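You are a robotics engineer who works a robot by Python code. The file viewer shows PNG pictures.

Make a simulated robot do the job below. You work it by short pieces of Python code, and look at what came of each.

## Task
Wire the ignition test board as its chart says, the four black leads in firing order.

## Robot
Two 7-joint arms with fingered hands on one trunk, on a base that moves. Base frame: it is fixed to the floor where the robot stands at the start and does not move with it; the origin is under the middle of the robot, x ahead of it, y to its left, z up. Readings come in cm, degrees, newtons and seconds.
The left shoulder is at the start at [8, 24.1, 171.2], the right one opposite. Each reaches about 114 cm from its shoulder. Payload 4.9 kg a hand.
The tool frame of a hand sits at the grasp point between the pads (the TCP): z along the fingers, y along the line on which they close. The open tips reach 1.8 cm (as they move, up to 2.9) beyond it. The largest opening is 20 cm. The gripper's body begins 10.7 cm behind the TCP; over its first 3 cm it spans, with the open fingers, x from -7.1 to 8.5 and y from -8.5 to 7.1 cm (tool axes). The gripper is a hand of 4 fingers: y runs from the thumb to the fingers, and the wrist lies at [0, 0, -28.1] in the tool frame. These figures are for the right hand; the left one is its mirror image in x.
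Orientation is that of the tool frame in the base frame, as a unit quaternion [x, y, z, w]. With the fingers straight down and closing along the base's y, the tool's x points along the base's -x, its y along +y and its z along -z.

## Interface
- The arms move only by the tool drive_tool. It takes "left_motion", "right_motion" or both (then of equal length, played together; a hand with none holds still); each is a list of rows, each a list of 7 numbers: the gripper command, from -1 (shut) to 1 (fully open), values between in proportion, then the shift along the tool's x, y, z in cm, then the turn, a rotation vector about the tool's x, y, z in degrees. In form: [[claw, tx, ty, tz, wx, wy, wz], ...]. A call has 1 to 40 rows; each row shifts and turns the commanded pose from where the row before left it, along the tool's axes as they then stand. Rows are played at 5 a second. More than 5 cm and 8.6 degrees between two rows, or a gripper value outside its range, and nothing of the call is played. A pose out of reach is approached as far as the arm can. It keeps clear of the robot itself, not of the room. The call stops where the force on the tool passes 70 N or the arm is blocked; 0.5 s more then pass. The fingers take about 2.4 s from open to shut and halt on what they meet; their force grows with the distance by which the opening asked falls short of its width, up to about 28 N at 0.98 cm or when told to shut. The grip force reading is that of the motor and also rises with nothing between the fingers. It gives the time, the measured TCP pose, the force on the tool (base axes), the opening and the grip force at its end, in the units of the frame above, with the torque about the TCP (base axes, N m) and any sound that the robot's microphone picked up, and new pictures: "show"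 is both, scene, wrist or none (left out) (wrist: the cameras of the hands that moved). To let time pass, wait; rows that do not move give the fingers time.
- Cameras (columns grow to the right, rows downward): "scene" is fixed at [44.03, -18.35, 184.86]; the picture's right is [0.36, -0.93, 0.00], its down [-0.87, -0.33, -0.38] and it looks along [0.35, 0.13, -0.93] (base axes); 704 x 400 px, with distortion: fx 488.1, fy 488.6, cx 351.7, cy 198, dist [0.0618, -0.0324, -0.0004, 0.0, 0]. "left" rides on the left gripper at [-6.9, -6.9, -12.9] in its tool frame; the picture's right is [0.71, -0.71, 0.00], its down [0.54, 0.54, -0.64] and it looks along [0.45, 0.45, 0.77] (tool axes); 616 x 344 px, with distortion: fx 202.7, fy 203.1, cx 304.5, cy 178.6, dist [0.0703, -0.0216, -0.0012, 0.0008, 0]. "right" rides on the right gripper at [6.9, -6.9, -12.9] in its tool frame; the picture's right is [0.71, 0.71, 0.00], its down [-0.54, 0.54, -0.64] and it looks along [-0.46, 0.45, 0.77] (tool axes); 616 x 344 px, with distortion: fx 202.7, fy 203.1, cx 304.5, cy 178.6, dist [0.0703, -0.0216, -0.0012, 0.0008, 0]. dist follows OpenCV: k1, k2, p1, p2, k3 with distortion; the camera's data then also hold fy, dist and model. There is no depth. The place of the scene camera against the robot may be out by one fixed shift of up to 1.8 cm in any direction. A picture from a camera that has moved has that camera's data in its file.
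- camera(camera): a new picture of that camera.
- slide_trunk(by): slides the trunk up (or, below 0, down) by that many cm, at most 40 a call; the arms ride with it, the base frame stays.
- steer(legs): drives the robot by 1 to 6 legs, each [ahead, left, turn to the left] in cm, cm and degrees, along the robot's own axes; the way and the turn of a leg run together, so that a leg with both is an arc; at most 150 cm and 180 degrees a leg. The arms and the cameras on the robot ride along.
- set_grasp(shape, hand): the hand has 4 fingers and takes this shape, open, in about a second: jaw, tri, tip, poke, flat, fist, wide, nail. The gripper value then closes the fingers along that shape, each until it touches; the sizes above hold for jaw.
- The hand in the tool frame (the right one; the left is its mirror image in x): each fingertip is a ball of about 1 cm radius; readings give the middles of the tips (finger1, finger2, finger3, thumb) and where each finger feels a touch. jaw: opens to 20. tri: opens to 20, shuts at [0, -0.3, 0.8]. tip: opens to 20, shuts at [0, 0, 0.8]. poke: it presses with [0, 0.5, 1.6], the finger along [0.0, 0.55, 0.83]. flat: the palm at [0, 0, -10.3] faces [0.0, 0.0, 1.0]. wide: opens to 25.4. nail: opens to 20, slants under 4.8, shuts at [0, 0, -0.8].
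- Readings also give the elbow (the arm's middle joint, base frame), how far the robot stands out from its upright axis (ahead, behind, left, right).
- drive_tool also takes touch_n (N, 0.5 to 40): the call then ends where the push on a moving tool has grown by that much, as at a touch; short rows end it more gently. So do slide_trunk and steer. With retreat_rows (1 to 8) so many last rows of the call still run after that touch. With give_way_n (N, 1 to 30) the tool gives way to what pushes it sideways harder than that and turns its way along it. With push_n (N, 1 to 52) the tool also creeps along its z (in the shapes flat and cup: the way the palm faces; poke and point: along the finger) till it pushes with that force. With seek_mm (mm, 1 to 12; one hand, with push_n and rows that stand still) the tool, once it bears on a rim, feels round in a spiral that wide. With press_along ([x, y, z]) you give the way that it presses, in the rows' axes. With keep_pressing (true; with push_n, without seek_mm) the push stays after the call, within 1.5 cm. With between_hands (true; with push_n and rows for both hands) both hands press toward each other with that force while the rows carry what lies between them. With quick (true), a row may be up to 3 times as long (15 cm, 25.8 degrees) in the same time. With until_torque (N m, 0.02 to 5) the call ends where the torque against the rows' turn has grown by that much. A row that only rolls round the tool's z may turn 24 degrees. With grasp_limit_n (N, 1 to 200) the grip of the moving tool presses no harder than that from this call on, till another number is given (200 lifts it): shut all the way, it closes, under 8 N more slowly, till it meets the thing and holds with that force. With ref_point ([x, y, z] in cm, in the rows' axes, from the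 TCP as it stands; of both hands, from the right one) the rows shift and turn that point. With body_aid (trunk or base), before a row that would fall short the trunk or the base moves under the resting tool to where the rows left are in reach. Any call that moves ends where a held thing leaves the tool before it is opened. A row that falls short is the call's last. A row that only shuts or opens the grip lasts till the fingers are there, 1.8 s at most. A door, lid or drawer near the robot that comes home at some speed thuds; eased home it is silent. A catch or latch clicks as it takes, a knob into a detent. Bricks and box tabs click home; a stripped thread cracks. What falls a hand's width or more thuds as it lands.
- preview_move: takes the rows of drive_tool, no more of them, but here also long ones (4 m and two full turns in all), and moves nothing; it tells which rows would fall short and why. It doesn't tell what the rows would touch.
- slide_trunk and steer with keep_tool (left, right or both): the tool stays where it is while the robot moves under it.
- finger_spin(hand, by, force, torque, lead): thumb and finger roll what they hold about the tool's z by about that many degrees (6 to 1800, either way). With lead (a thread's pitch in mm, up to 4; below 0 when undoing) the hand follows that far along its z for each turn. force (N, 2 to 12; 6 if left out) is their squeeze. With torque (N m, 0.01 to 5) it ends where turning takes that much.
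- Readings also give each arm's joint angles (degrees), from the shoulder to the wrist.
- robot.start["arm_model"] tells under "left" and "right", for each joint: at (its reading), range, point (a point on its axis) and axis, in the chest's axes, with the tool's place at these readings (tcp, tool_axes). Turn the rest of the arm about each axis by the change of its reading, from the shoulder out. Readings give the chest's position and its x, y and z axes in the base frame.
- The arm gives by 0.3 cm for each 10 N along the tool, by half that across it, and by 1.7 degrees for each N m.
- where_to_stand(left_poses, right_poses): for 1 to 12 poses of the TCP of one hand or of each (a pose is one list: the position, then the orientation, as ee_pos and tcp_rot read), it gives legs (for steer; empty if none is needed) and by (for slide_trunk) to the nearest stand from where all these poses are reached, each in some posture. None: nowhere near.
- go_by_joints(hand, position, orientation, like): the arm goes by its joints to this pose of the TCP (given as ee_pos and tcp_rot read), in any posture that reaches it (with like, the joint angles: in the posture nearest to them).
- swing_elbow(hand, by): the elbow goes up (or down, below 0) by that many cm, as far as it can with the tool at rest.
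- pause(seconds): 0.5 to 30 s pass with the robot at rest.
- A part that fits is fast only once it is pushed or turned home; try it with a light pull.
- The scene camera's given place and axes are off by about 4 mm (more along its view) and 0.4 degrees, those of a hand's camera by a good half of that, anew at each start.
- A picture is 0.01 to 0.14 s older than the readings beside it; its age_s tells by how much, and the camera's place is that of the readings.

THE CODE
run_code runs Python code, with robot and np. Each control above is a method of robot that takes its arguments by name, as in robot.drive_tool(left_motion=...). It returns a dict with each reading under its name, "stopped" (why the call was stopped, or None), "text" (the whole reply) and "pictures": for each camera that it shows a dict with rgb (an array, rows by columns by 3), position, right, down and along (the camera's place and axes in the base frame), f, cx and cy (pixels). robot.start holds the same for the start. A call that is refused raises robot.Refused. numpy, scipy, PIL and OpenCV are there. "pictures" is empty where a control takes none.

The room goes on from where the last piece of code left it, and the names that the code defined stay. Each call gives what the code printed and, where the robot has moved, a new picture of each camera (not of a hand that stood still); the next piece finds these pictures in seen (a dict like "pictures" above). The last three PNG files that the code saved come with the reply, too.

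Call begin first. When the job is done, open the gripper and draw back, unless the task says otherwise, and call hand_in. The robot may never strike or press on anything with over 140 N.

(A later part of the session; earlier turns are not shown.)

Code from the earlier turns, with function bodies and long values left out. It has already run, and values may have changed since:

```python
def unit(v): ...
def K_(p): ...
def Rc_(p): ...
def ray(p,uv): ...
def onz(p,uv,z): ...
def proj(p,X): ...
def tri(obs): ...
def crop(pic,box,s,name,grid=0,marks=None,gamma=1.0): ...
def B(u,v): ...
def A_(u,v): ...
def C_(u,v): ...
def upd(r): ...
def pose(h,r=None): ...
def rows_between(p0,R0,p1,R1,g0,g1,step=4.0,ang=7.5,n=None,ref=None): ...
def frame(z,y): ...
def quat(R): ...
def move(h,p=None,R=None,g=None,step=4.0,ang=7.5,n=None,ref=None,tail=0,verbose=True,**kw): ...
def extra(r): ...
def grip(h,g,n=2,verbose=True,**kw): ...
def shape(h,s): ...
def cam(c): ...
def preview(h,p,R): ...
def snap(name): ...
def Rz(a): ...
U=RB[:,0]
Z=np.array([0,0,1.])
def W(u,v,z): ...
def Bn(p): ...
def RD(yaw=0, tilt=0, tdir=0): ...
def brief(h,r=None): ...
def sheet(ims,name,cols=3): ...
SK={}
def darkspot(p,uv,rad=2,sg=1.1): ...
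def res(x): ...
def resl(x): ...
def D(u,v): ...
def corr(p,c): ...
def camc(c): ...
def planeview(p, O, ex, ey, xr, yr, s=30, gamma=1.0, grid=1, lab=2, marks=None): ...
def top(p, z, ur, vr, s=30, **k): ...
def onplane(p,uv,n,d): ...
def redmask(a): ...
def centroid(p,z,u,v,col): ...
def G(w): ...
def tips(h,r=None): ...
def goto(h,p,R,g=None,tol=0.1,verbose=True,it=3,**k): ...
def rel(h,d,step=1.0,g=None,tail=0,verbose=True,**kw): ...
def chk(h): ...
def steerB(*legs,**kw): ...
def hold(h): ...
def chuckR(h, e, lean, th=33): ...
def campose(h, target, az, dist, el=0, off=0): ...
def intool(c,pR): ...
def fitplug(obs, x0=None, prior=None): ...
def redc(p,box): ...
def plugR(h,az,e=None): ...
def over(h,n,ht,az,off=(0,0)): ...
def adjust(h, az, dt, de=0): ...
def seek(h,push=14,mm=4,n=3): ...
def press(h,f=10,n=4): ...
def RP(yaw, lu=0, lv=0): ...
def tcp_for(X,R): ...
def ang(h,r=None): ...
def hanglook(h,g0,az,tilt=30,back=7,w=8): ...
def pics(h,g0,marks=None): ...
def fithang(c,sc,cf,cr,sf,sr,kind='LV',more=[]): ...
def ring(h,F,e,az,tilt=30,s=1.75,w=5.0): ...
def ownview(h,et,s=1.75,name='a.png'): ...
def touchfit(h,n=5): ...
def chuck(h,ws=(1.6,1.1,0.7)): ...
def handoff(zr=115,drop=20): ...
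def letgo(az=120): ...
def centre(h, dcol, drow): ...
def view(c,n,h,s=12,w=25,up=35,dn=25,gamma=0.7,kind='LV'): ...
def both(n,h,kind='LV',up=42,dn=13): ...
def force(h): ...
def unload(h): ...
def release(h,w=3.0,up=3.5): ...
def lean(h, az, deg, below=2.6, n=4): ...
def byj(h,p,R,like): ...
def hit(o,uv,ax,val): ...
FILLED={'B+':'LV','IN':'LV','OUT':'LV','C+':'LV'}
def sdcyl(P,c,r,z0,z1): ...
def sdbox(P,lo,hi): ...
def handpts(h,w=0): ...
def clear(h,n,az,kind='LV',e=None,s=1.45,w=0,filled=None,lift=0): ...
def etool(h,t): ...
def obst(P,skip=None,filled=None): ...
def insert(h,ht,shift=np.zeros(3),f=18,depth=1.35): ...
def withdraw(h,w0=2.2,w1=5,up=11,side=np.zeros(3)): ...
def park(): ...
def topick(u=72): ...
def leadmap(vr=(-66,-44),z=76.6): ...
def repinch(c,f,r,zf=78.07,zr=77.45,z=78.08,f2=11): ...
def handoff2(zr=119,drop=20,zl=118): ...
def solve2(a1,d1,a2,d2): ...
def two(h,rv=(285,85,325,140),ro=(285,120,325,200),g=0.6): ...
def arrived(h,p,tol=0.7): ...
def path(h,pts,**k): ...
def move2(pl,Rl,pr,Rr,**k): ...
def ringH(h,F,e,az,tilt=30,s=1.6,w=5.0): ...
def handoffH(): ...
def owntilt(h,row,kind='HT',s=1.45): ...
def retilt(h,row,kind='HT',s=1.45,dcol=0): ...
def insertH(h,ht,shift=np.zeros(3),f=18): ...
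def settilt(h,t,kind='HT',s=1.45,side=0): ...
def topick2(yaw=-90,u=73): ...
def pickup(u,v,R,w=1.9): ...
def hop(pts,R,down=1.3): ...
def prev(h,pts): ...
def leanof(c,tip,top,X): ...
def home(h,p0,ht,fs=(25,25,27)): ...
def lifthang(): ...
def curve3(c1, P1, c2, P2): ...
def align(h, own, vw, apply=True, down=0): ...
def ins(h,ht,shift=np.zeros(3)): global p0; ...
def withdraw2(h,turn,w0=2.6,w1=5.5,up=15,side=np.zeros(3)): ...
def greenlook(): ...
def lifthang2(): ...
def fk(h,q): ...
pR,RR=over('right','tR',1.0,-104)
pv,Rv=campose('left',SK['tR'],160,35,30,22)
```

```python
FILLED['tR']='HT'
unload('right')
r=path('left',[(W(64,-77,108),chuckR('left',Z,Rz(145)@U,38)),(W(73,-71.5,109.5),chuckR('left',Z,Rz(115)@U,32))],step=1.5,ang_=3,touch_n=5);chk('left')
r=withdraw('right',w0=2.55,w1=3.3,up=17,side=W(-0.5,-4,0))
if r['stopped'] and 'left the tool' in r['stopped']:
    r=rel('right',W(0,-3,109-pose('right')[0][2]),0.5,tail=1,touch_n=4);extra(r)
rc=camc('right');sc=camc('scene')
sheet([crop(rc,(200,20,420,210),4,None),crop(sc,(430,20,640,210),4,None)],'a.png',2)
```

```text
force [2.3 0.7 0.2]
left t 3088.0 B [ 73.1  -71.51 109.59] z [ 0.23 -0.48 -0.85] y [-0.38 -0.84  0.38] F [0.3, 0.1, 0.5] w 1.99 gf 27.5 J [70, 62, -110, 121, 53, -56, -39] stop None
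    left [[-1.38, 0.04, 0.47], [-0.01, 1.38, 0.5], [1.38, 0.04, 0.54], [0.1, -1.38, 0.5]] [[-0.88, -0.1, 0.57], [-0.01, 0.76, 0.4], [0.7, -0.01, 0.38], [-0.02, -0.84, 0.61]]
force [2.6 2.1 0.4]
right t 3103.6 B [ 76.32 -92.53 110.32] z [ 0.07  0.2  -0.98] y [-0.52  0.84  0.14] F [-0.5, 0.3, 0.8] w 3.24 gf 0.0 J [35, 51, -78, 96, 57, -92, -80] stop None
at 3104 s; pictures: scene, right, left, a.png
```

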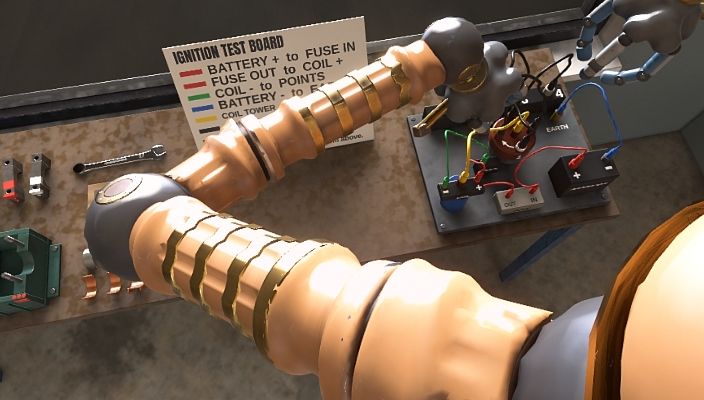

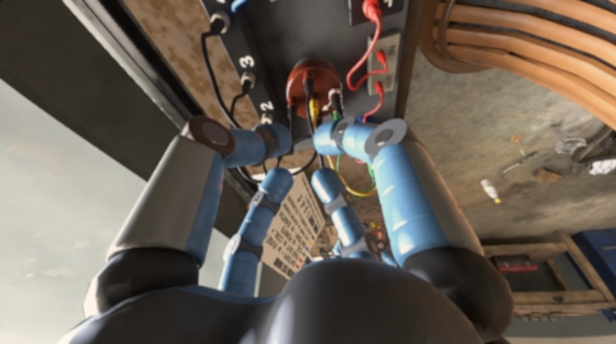

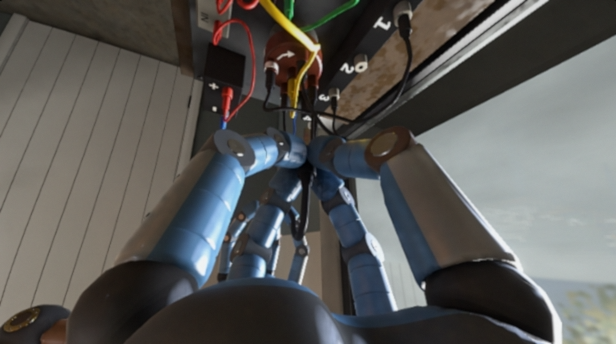

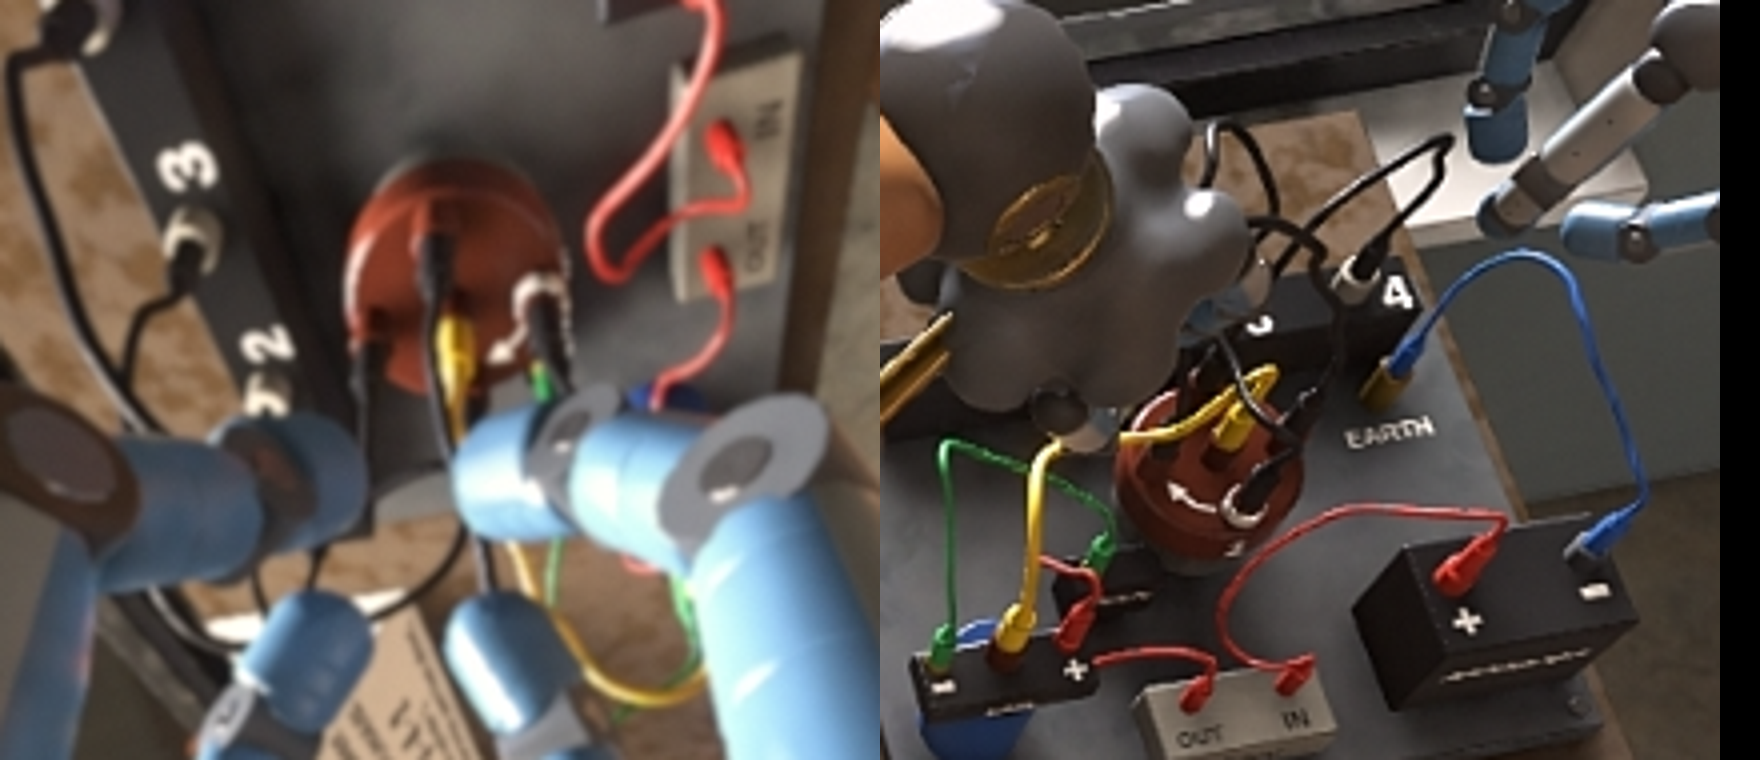

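```python
pv,Rv=campose('right',SK['c2'],-124,42,25,22);print(Bn(pv))
grip('right',G(2.0),verbose=False)
r=path('right',[(pv+W(-1,-3,8),Rv),(pv,Rv)],step=1.5,ang_=3,touch_n=6)
settilt('left',8)
pL,RL=over('left','c2',1.0,103);print(Bn(pL))
r=path('left',[(W(81,-75,110),chuckR('left',Z,Rz(108)@U,18)),(pL+W(1.3,0,18),RL)],step=1.5,ang_=3,touch_n=5);chk('left')
c_,e_=touchfit('left',3)
lc=camc('left');rc=camc('right')
sheet([crop(lc,(220,0,400,200),5,None,grid=10,gamma=0.7,marks=proj(lc,[SK['c2']+Z*k for k in (0,5,10,15)])),crop(rc,(230,40,390,200),6,None,grid=10,gamma=0.7,marks=proj(rc,[SK['c2']+Z*k for k in (0,5,10,15)]))],'a.png',2)
```

```text
[ 75.85 -98.5  101.33]
right t 3112.6 B [ 75.85 -98.6  101.37] z [ 0.41  0.6  -0.68] y [-0.32  0.8   0.52] F [-0.5, -0.4, -0.2] w 1.98 gf 0.0 J [63, 25, -78, 93, 62, -69, -101] stop None
[ 88.2  -80.32  91.01]
left t 3121.2 B [ 89.48 -80.42 108.96] z [ 0.04 -0.14 -0.99] y [-0.54 -0.84  0.1 ] F [0.3, 0.4, -0.4] w 1.97 gf 27.9 J [31, 72, -96, 79, 75, -72, -59] stop None
    left [[-1.38, 0.04, 0.47], [-0.01, 1.38, 0.5], [1.28, 0.01, 0.47], [0.1, -1.38, 0.5]] [[-0.83, -0.09, 0.63], [-0.12, 0.65, 0.37], [0.75, -0.05, 0.37], [-0.03, -0.81, 0.67]]
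left touching [ True  True  True  True] gf 27.9 tips [-1.38  0.04  0.47 -0.01  1.38  0.5   1.28  0.01  0.47  0.1  -1.38  0.5 ] 
   centre [-0.08 -0.1   0.52] e [ 0.15  0.13 -0.98] tilt 11.2
at 3123 s; pictures: scene, right, left, a.png
```

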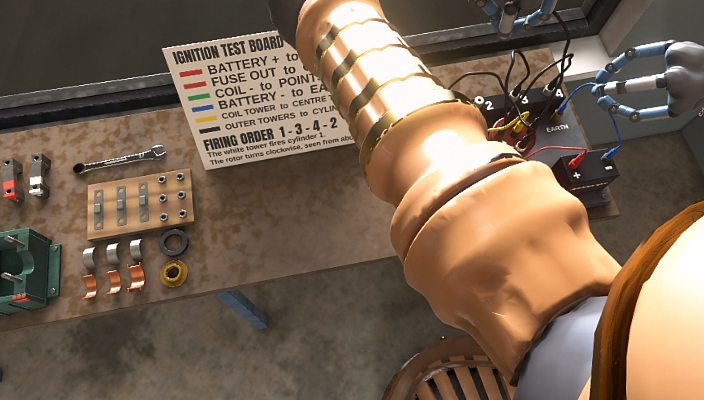

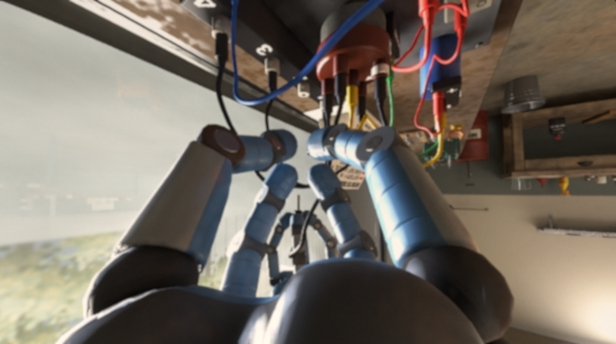

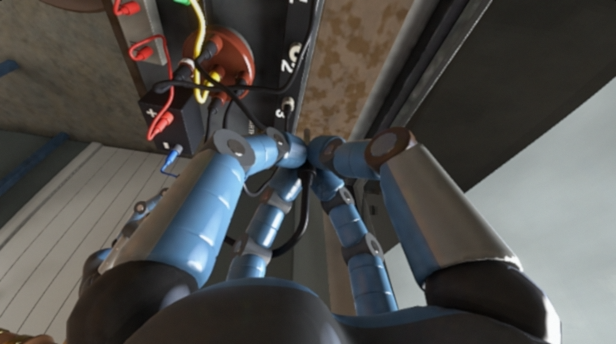

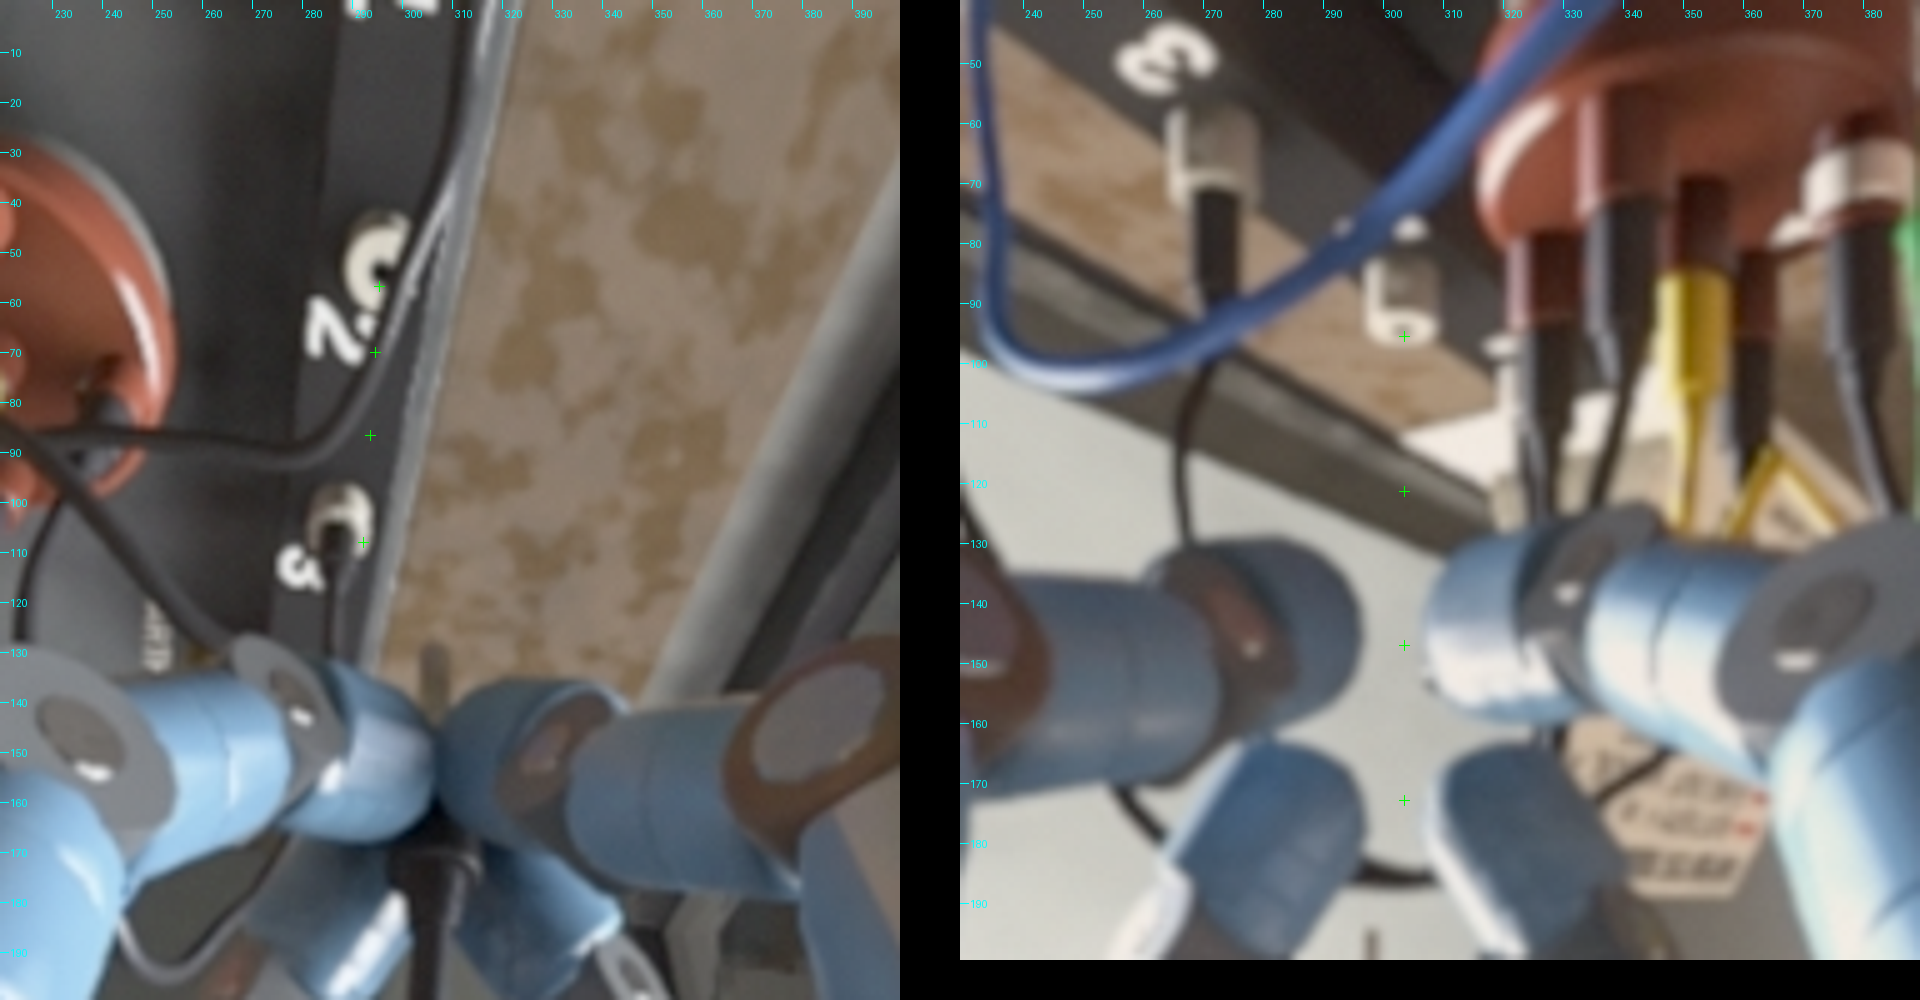

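```python
settilt('left',10)
pL,RL=over('left','c2',1.0,103)
r=path('left',[(pL+W(2.2,-0.3,12),RL),(pL+W(2.2,-0.5,6),RL),(pL+W(1.2,-0.3,2.5),RL),(pL+W(0,0,0.5),RL)],step=0.8,touch_n=7);chk('left')
goto('left',pL,RL,step=0.4,it=2,touch_n=6)
two('left',rv=(285,80,325,130),ro=(285,110,325,190))
```

```text
left t 3130.3 B [ 88.08 -80.05  91.58] z [ 0.03 -0.16 -0.99] y [-0.53 -0.84  0.12] F [0.4, -0.3, 0.0] w 1.97 gf 28.3 J [27, 60, -101, 64, 70, -59, -66] stop None
    left [[-1.38, 0.04, 0.47], [-0.01, 1.38, 0.5], [1.34, 0.04, 0.51], [0.1, -1.38, 0.5]] [[-0.77, -0.07, 0.63], [-0.08, 0.71, 0.4], [0.65, -0.05, 0.45], [0.02, -0.83, 0.6]]
left t 3132.0 B [ 88.23 -80.31  90.98] z [ 0.04 -0.17 -0.98] y [-0.53 -0.84  0.13] F [0.3, 0.2, 0.6] w 1.97 gf 28.4 J [26, 60, -101, 62, 71, -58, -67] stop None
right az: viewer 146 own 13
at 3132 s; pictures: scene, left, a.png
```

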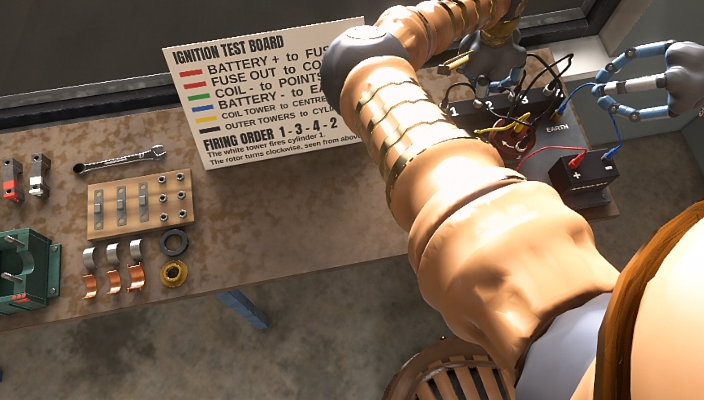

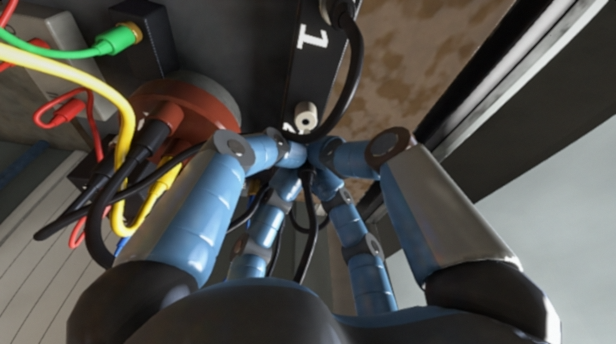

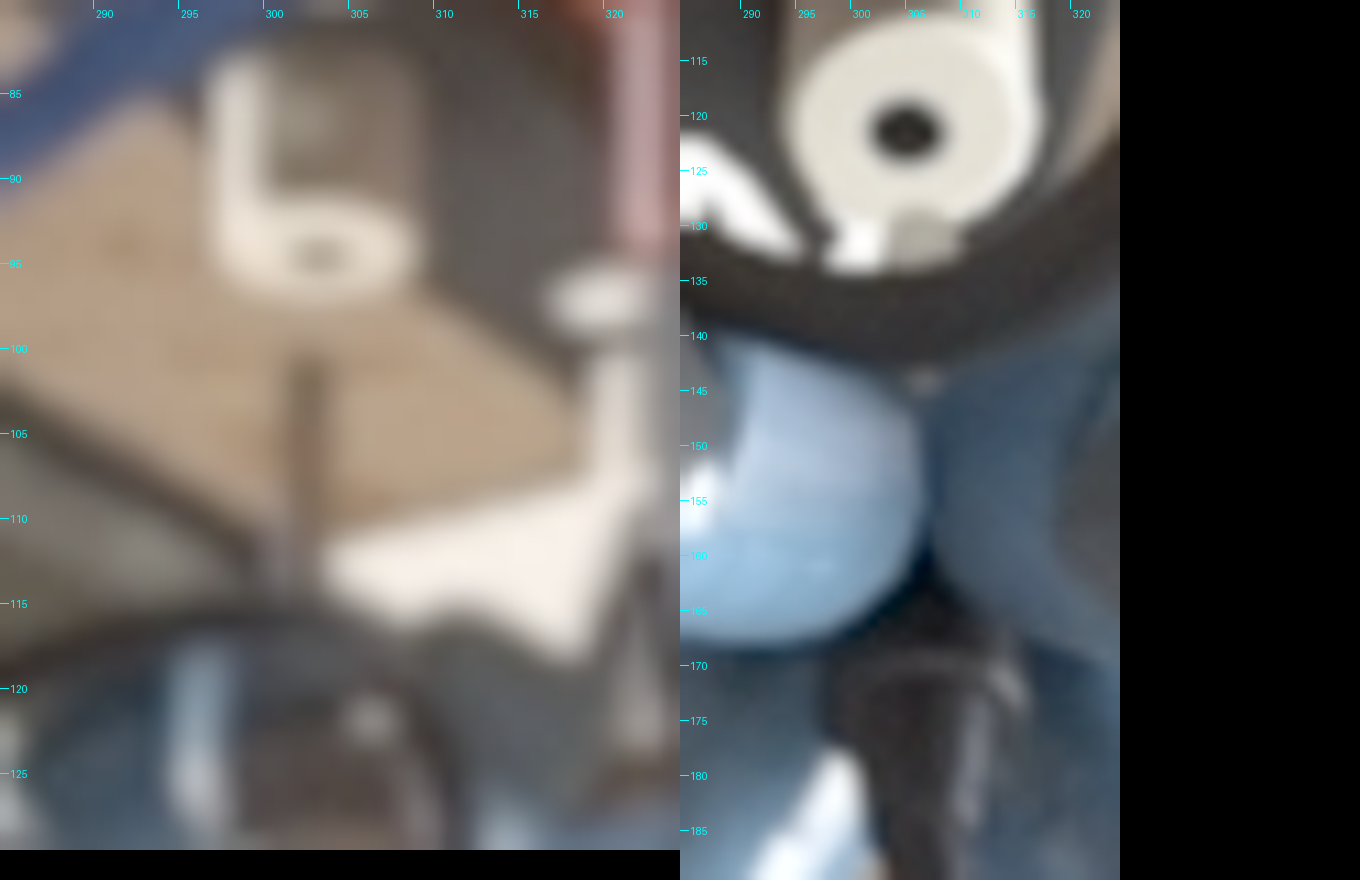

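```python
L,T,ht=align('left',((305.1,121.5),(306.2,131),(306.9,173)),((303.3,94.5),(302.6,100.3),(302.1,113)),down=0.6)
two('left',rv=(285,80,325,130),ro=(285,110,325,190))
```

```text
hole [ 88.23 -80.05  84.86] [0.11 0.11]
[(14, 0.4, 0.09), (145, -2.3, -0.09)]
lean [ 1.04 -2.52  0.  ] axis off at hole [ 0.1  -0.02  0.  ] ht 1.18
left t 3133.3 B [ 88.15 -80.04  91.07] z [ 0.06 -0.21 -0.98] y [-0.53 -0.83  0.15] F [1.2, 0.1, 0.1] w 1.97 gf 27.6 J [29, 59, -101, 65, 70, -56, -67] stop None
    left [[-1.38, 0.04, 0.47], [-0.01, 1.38, 0.5], [1.34, 0.04, 0.51], [0.1, -1.38, 0.5]] [[-0.81, -0.09, 0.66], [-0.11, 0.71, 0.43], [0.68, -0.02, 0.38], [-0.05, -0.84, 0.6]]
right az: viewer 146 own 13
at 3135 s; pictures: scene, left, a.png
```

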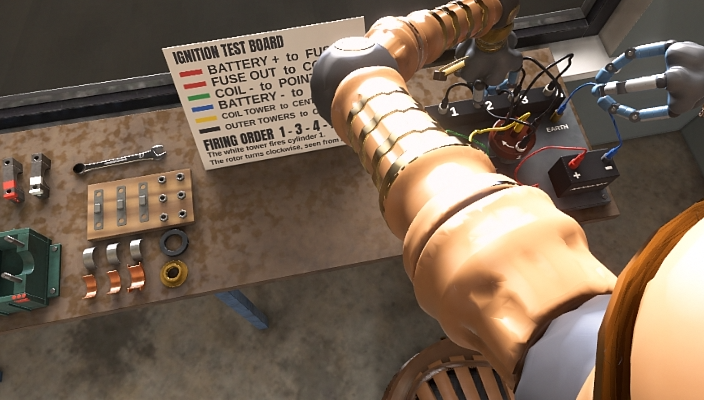

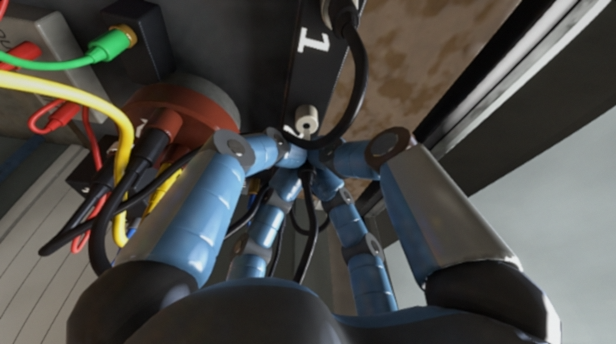

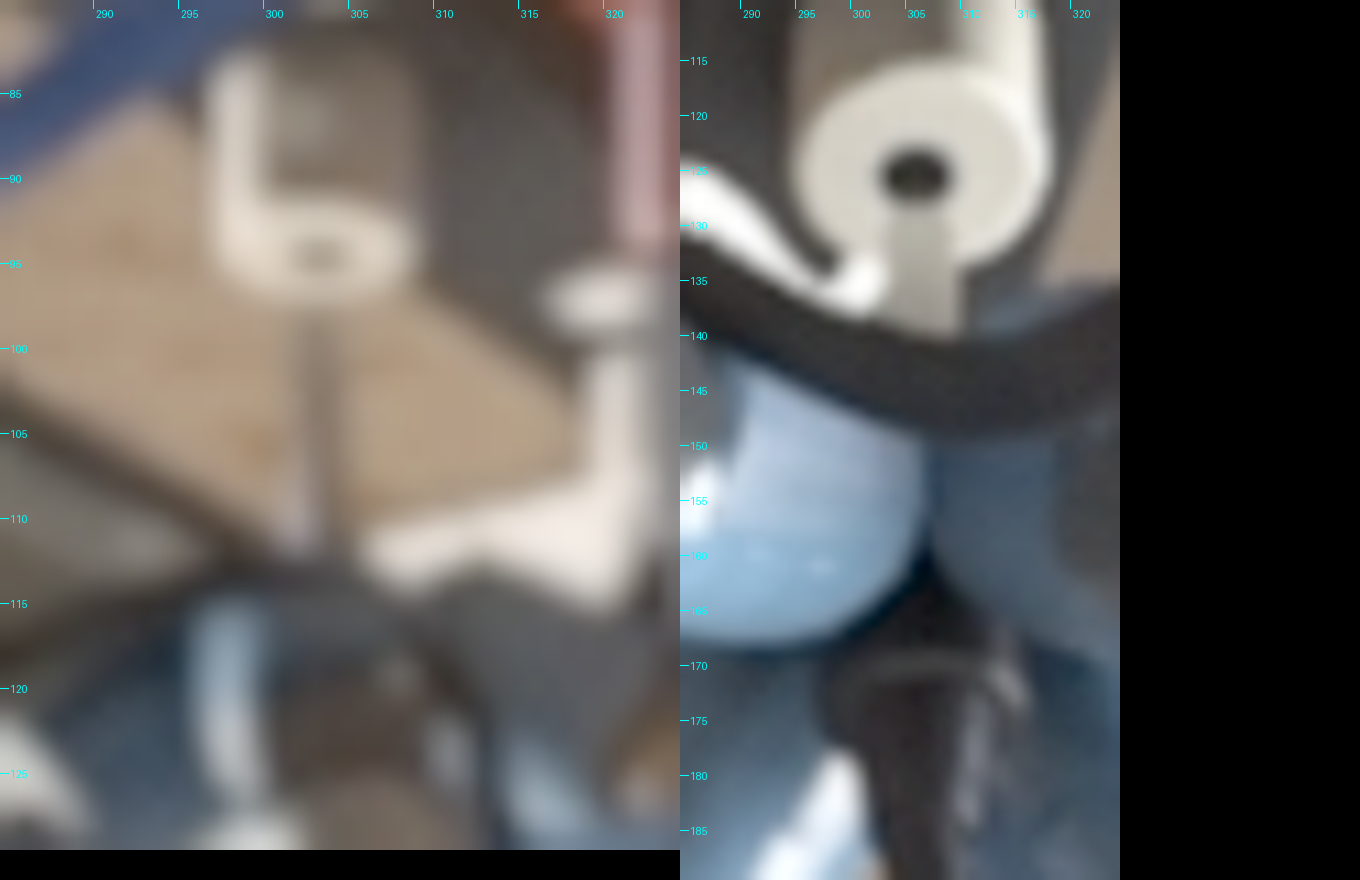

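```python
import inspect
two('left',rv=(285,80,325,130),ro=(285,110,325,190))
```

```text
right az: viewer 146 own 13
at 3135 s; pictures: a.png
```

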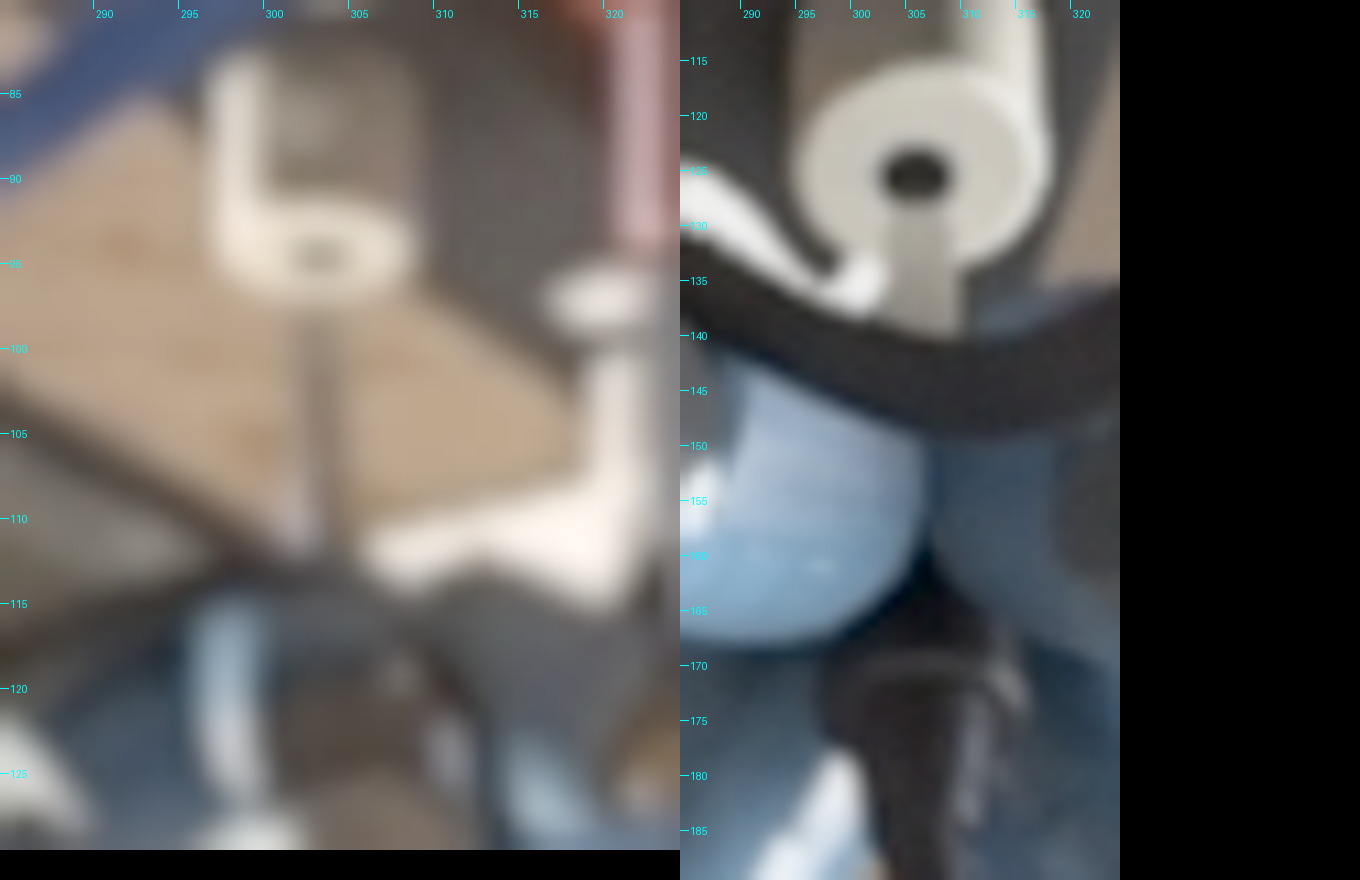

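```python
cv=camc('right');co=camc('left')
sheet([crop(cv,(220,40,400,200),4,None,grid=20,gamma=0.6),crop(co,(210,60,400,240),4,None,grid=20,gamma=0.6)],'a.png',2)
print(force('left'))
```

```text
[1.3 1.  0.9]
at 3135 s; pictures: scene, a.png
```

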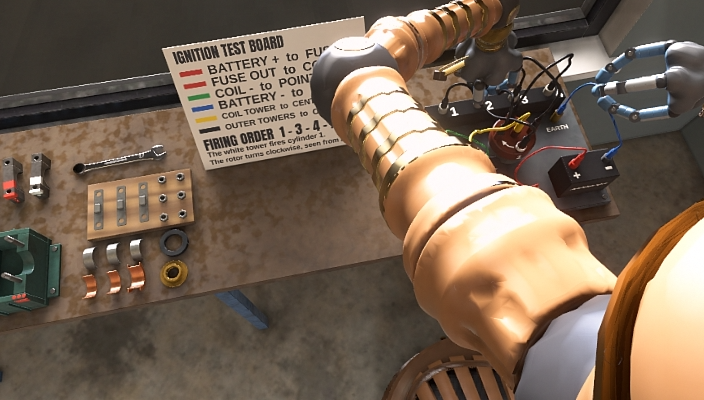

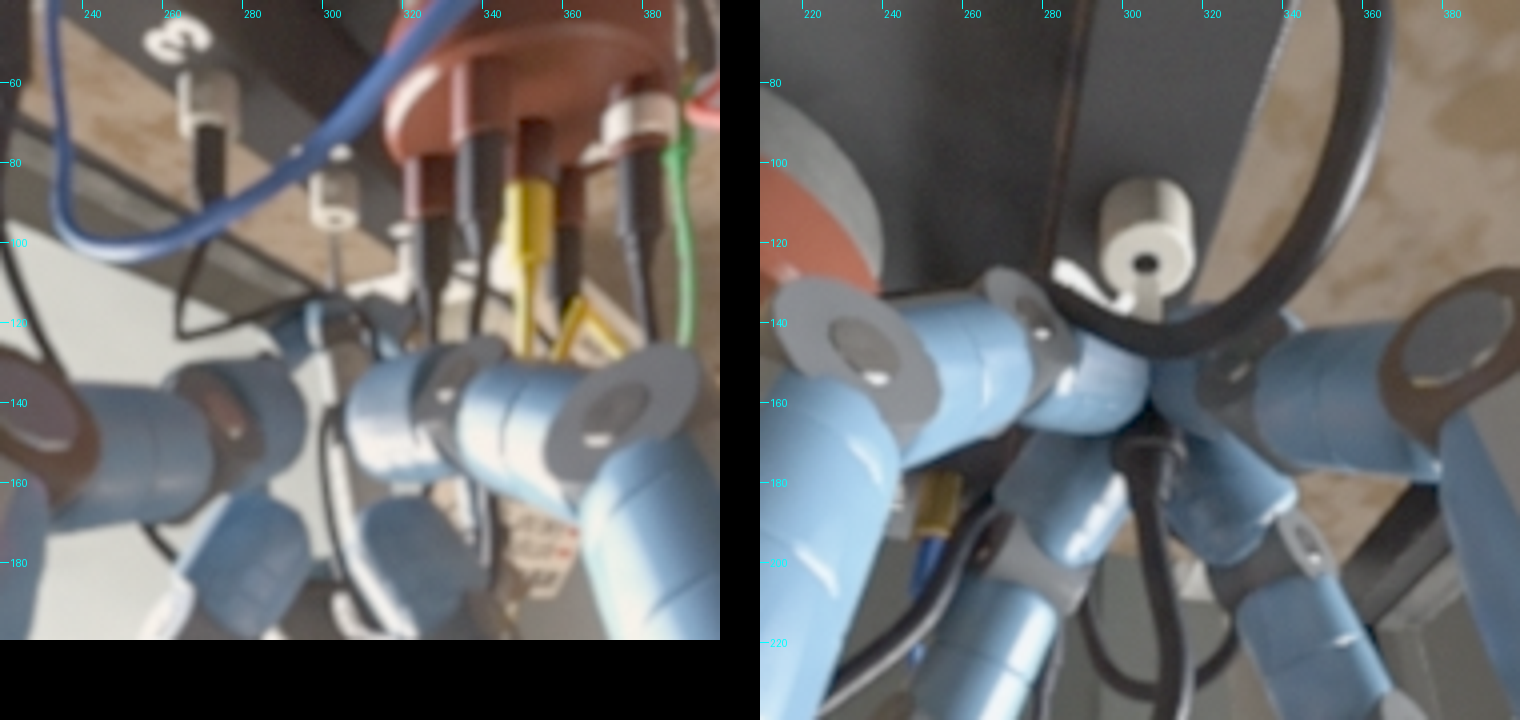

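```python
r=ins('left',0.6)
two('left',rv=(285,80,325,130),ro=(285,110,325,190))
```

```text
touch at depth 1.0 True
left t 3140.5 B [ 88.05 -80.06  88.07] z [ 0.05 -0.21 -0.98] y [-0.53 -0.83  0.15] F [-0.1, 0.8, 5.9] w 1.97 gf 28.1 J [27, 57, -100, 60, 70, -54, -70] stop None
   went [-0.08 -0.03 -0.73] [[-0.81, -0.12, 0.56], [0.03, 0.76, 0.45], [0.63, -0.04, 0.45], [0.01, -0.81, 0.59]]
depth 1.73
left t 3143.9 B [ 88.09 -80.04  87.5 ] z [ 0.06 -0.21 -0.98] y [-0.54 -0.83  0.15] F [1.0, 0.5, 12.9] w 1.97 gf 28.6 J [26, 56, -100, 58, 70, -53, -71] stop None
   went [ 0.01 -0.01 -0.56] [[-0.81, -0.02, 0.64], [0.03, 0.68, 0.38], [0.83, 0.03, 0.4], [0.06, -0.82, 0.69]]
depth 2.3
left t 3147.3 B [ 88.09 -79.92  86.65] z [ 0.06 -0.21 -0.98] y [-0.53 -0.83  0.15] F [-4.6, -0.8, 27.4] w 2.02 gf 28.1 J [25, 56, -99, 56, 70, -53, -72] stop None
   >> heard: snap
   went [ 0.    0.12 -0.83] [[-0.76, -0.1, 0.57], [-0.02, 0.73, 0.39], [0.76, -0.11, 0.42], [-0.03, -0.72, 0.54]]
depth 3.15
right az: viewer 146 own 13
at 3147 s; pictures: scene, left, a.png
```

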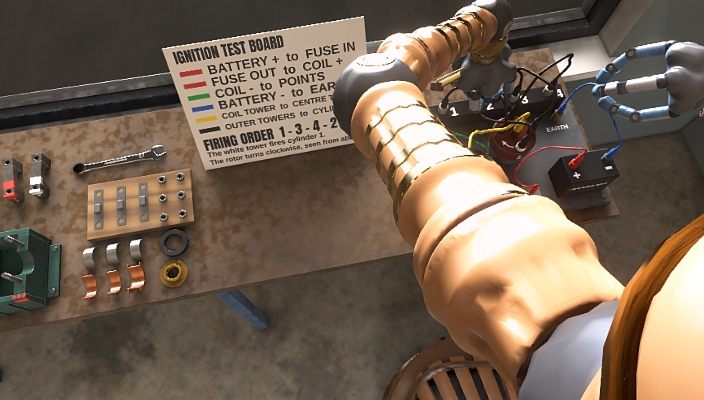

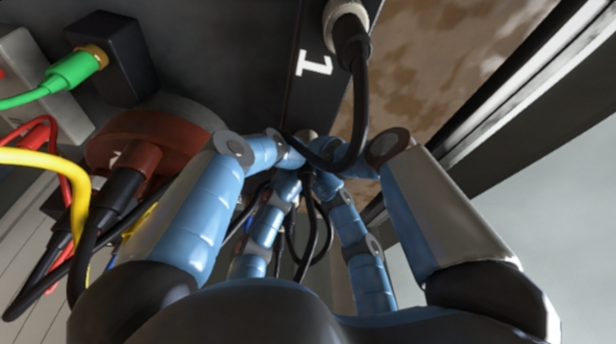

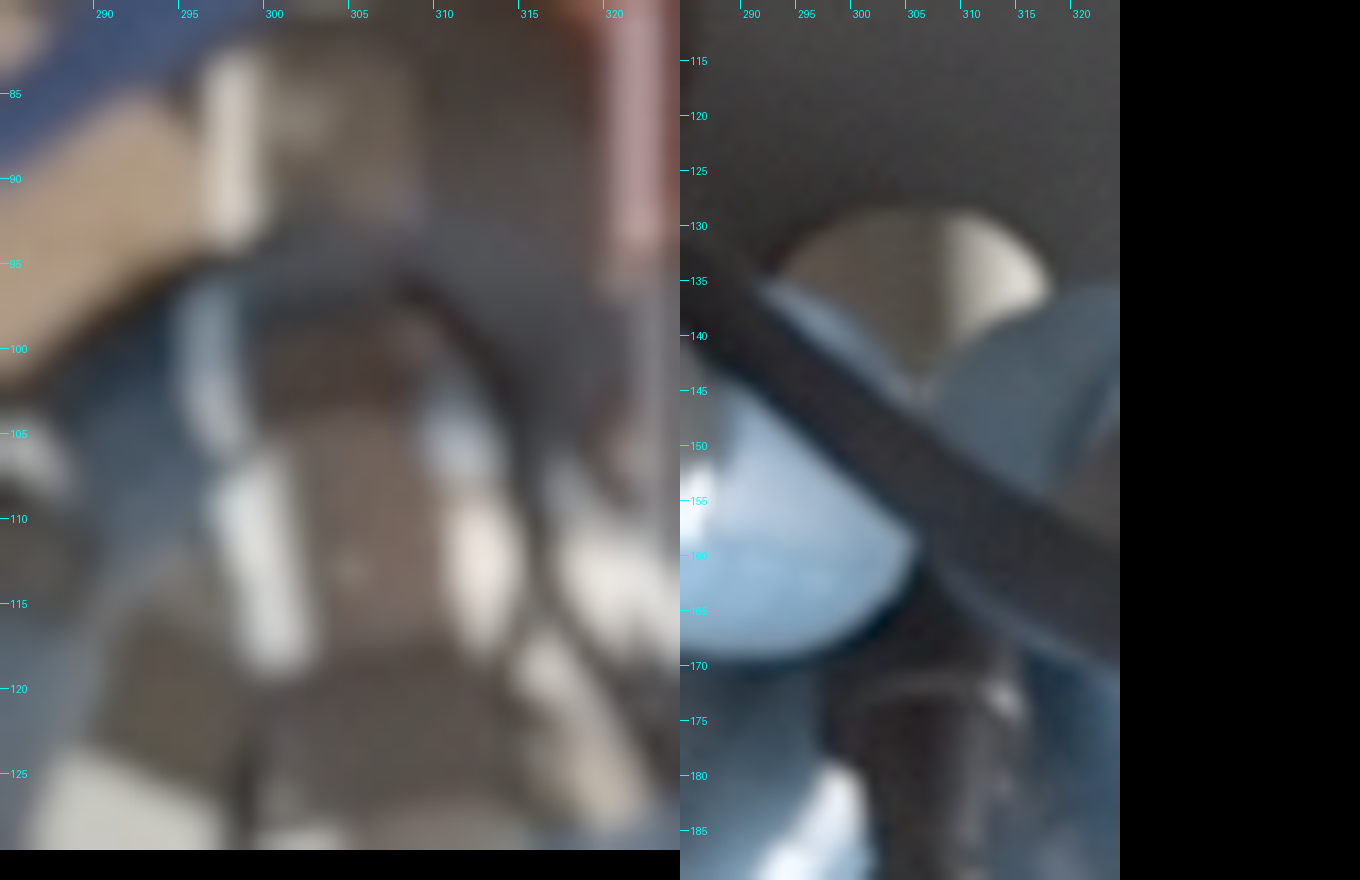

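```python
unload('left');grip('left',G(2.7),n=3,verbose=False)
r=rel('left',Z*2.5,0.5,tail=1,verbose=False);brief('left');extra(r)
cv=camc('right');co=camc('left')
sheet([crop(cv,(220,40,400,200),4,None,grid=20,gamma=0.6),crop(co,(210,60,400,240),4,None,grid=20,gamma=0.6)],'a.png',2)
```

```text
force [ 2.6 -0.3  0.1]
left t 3154.8 B [ 88.13 -79.91  89.38] z [ 0.06 -0.21 -0.98] y [-0.53 -0.83  0.15] F [0.3, 0.5, 0.3] w 2.8 gf 0.1 J [28, 57, -100, 62, 68, -56, -69] stop None
at 3155 s; pictures: scene, left, a.png
```

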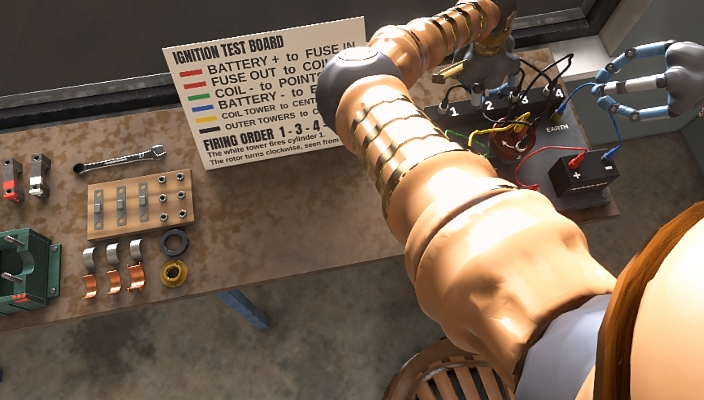

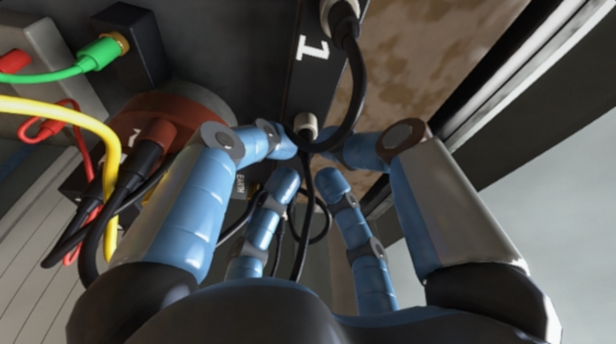

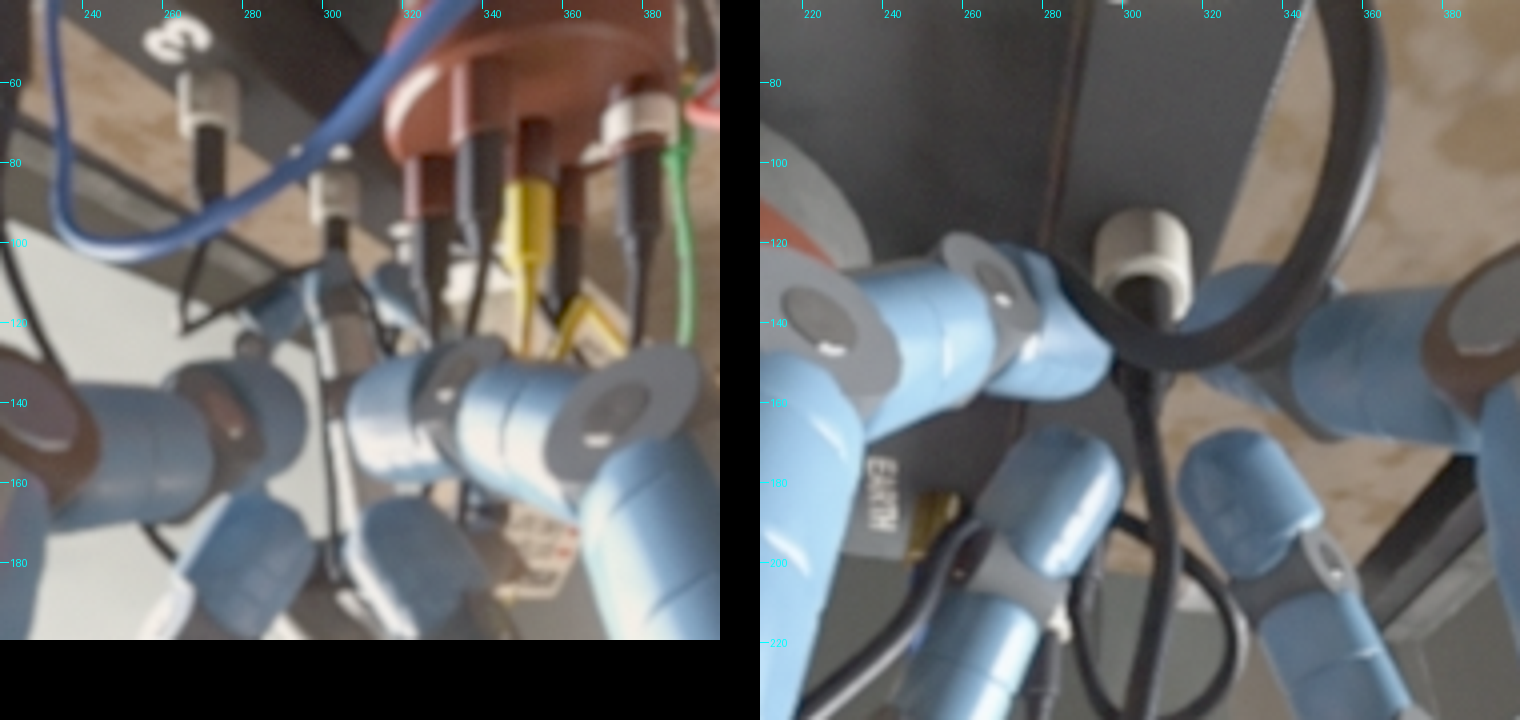

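```python
grip('left',G(4.5),n=2,verbose=False)
p,R=pose('left')
r=path('left',[(p+W(0,0,2.0),Rz(-30)@R)],step=1,ang_=4,touch_n=6)
r=rel('left',Z*5,0.5,tail=1,touch_n=5,verbose=False);brief('left');extra(r)
cv=camc('right');co=camc('left')
sheet([crop(cv,(180,40,440,240),3,None,grid=20,gamma=0.6),crop(co,(150,40,450,280),3,None,grid=20,gamma=0.6)],'a.png',2)
```

```text
left t 3158.5 B [ 88.02 -79.99  91.37] z [-0.06 -0.21 -0.97] y [-0.88 -0.46  0.15] F [0.6, -0.5, 0.1] w 4.47 gf 0.1 J [25, 59, -98, 57, 78, -60, -105] stop None
left t 3161.0 B [ 88.02 -80.04  96.24] z [-0.06 -0.22 -0.97] y [-0.88 -0.46  0.15] F [0.1, 1.6, 0.5] w 4.47 gf 0.1 J [28, 63, -98, 65, 79, -64, -101] stop None
at 3161 s; pictures: scene, left, a.png
```

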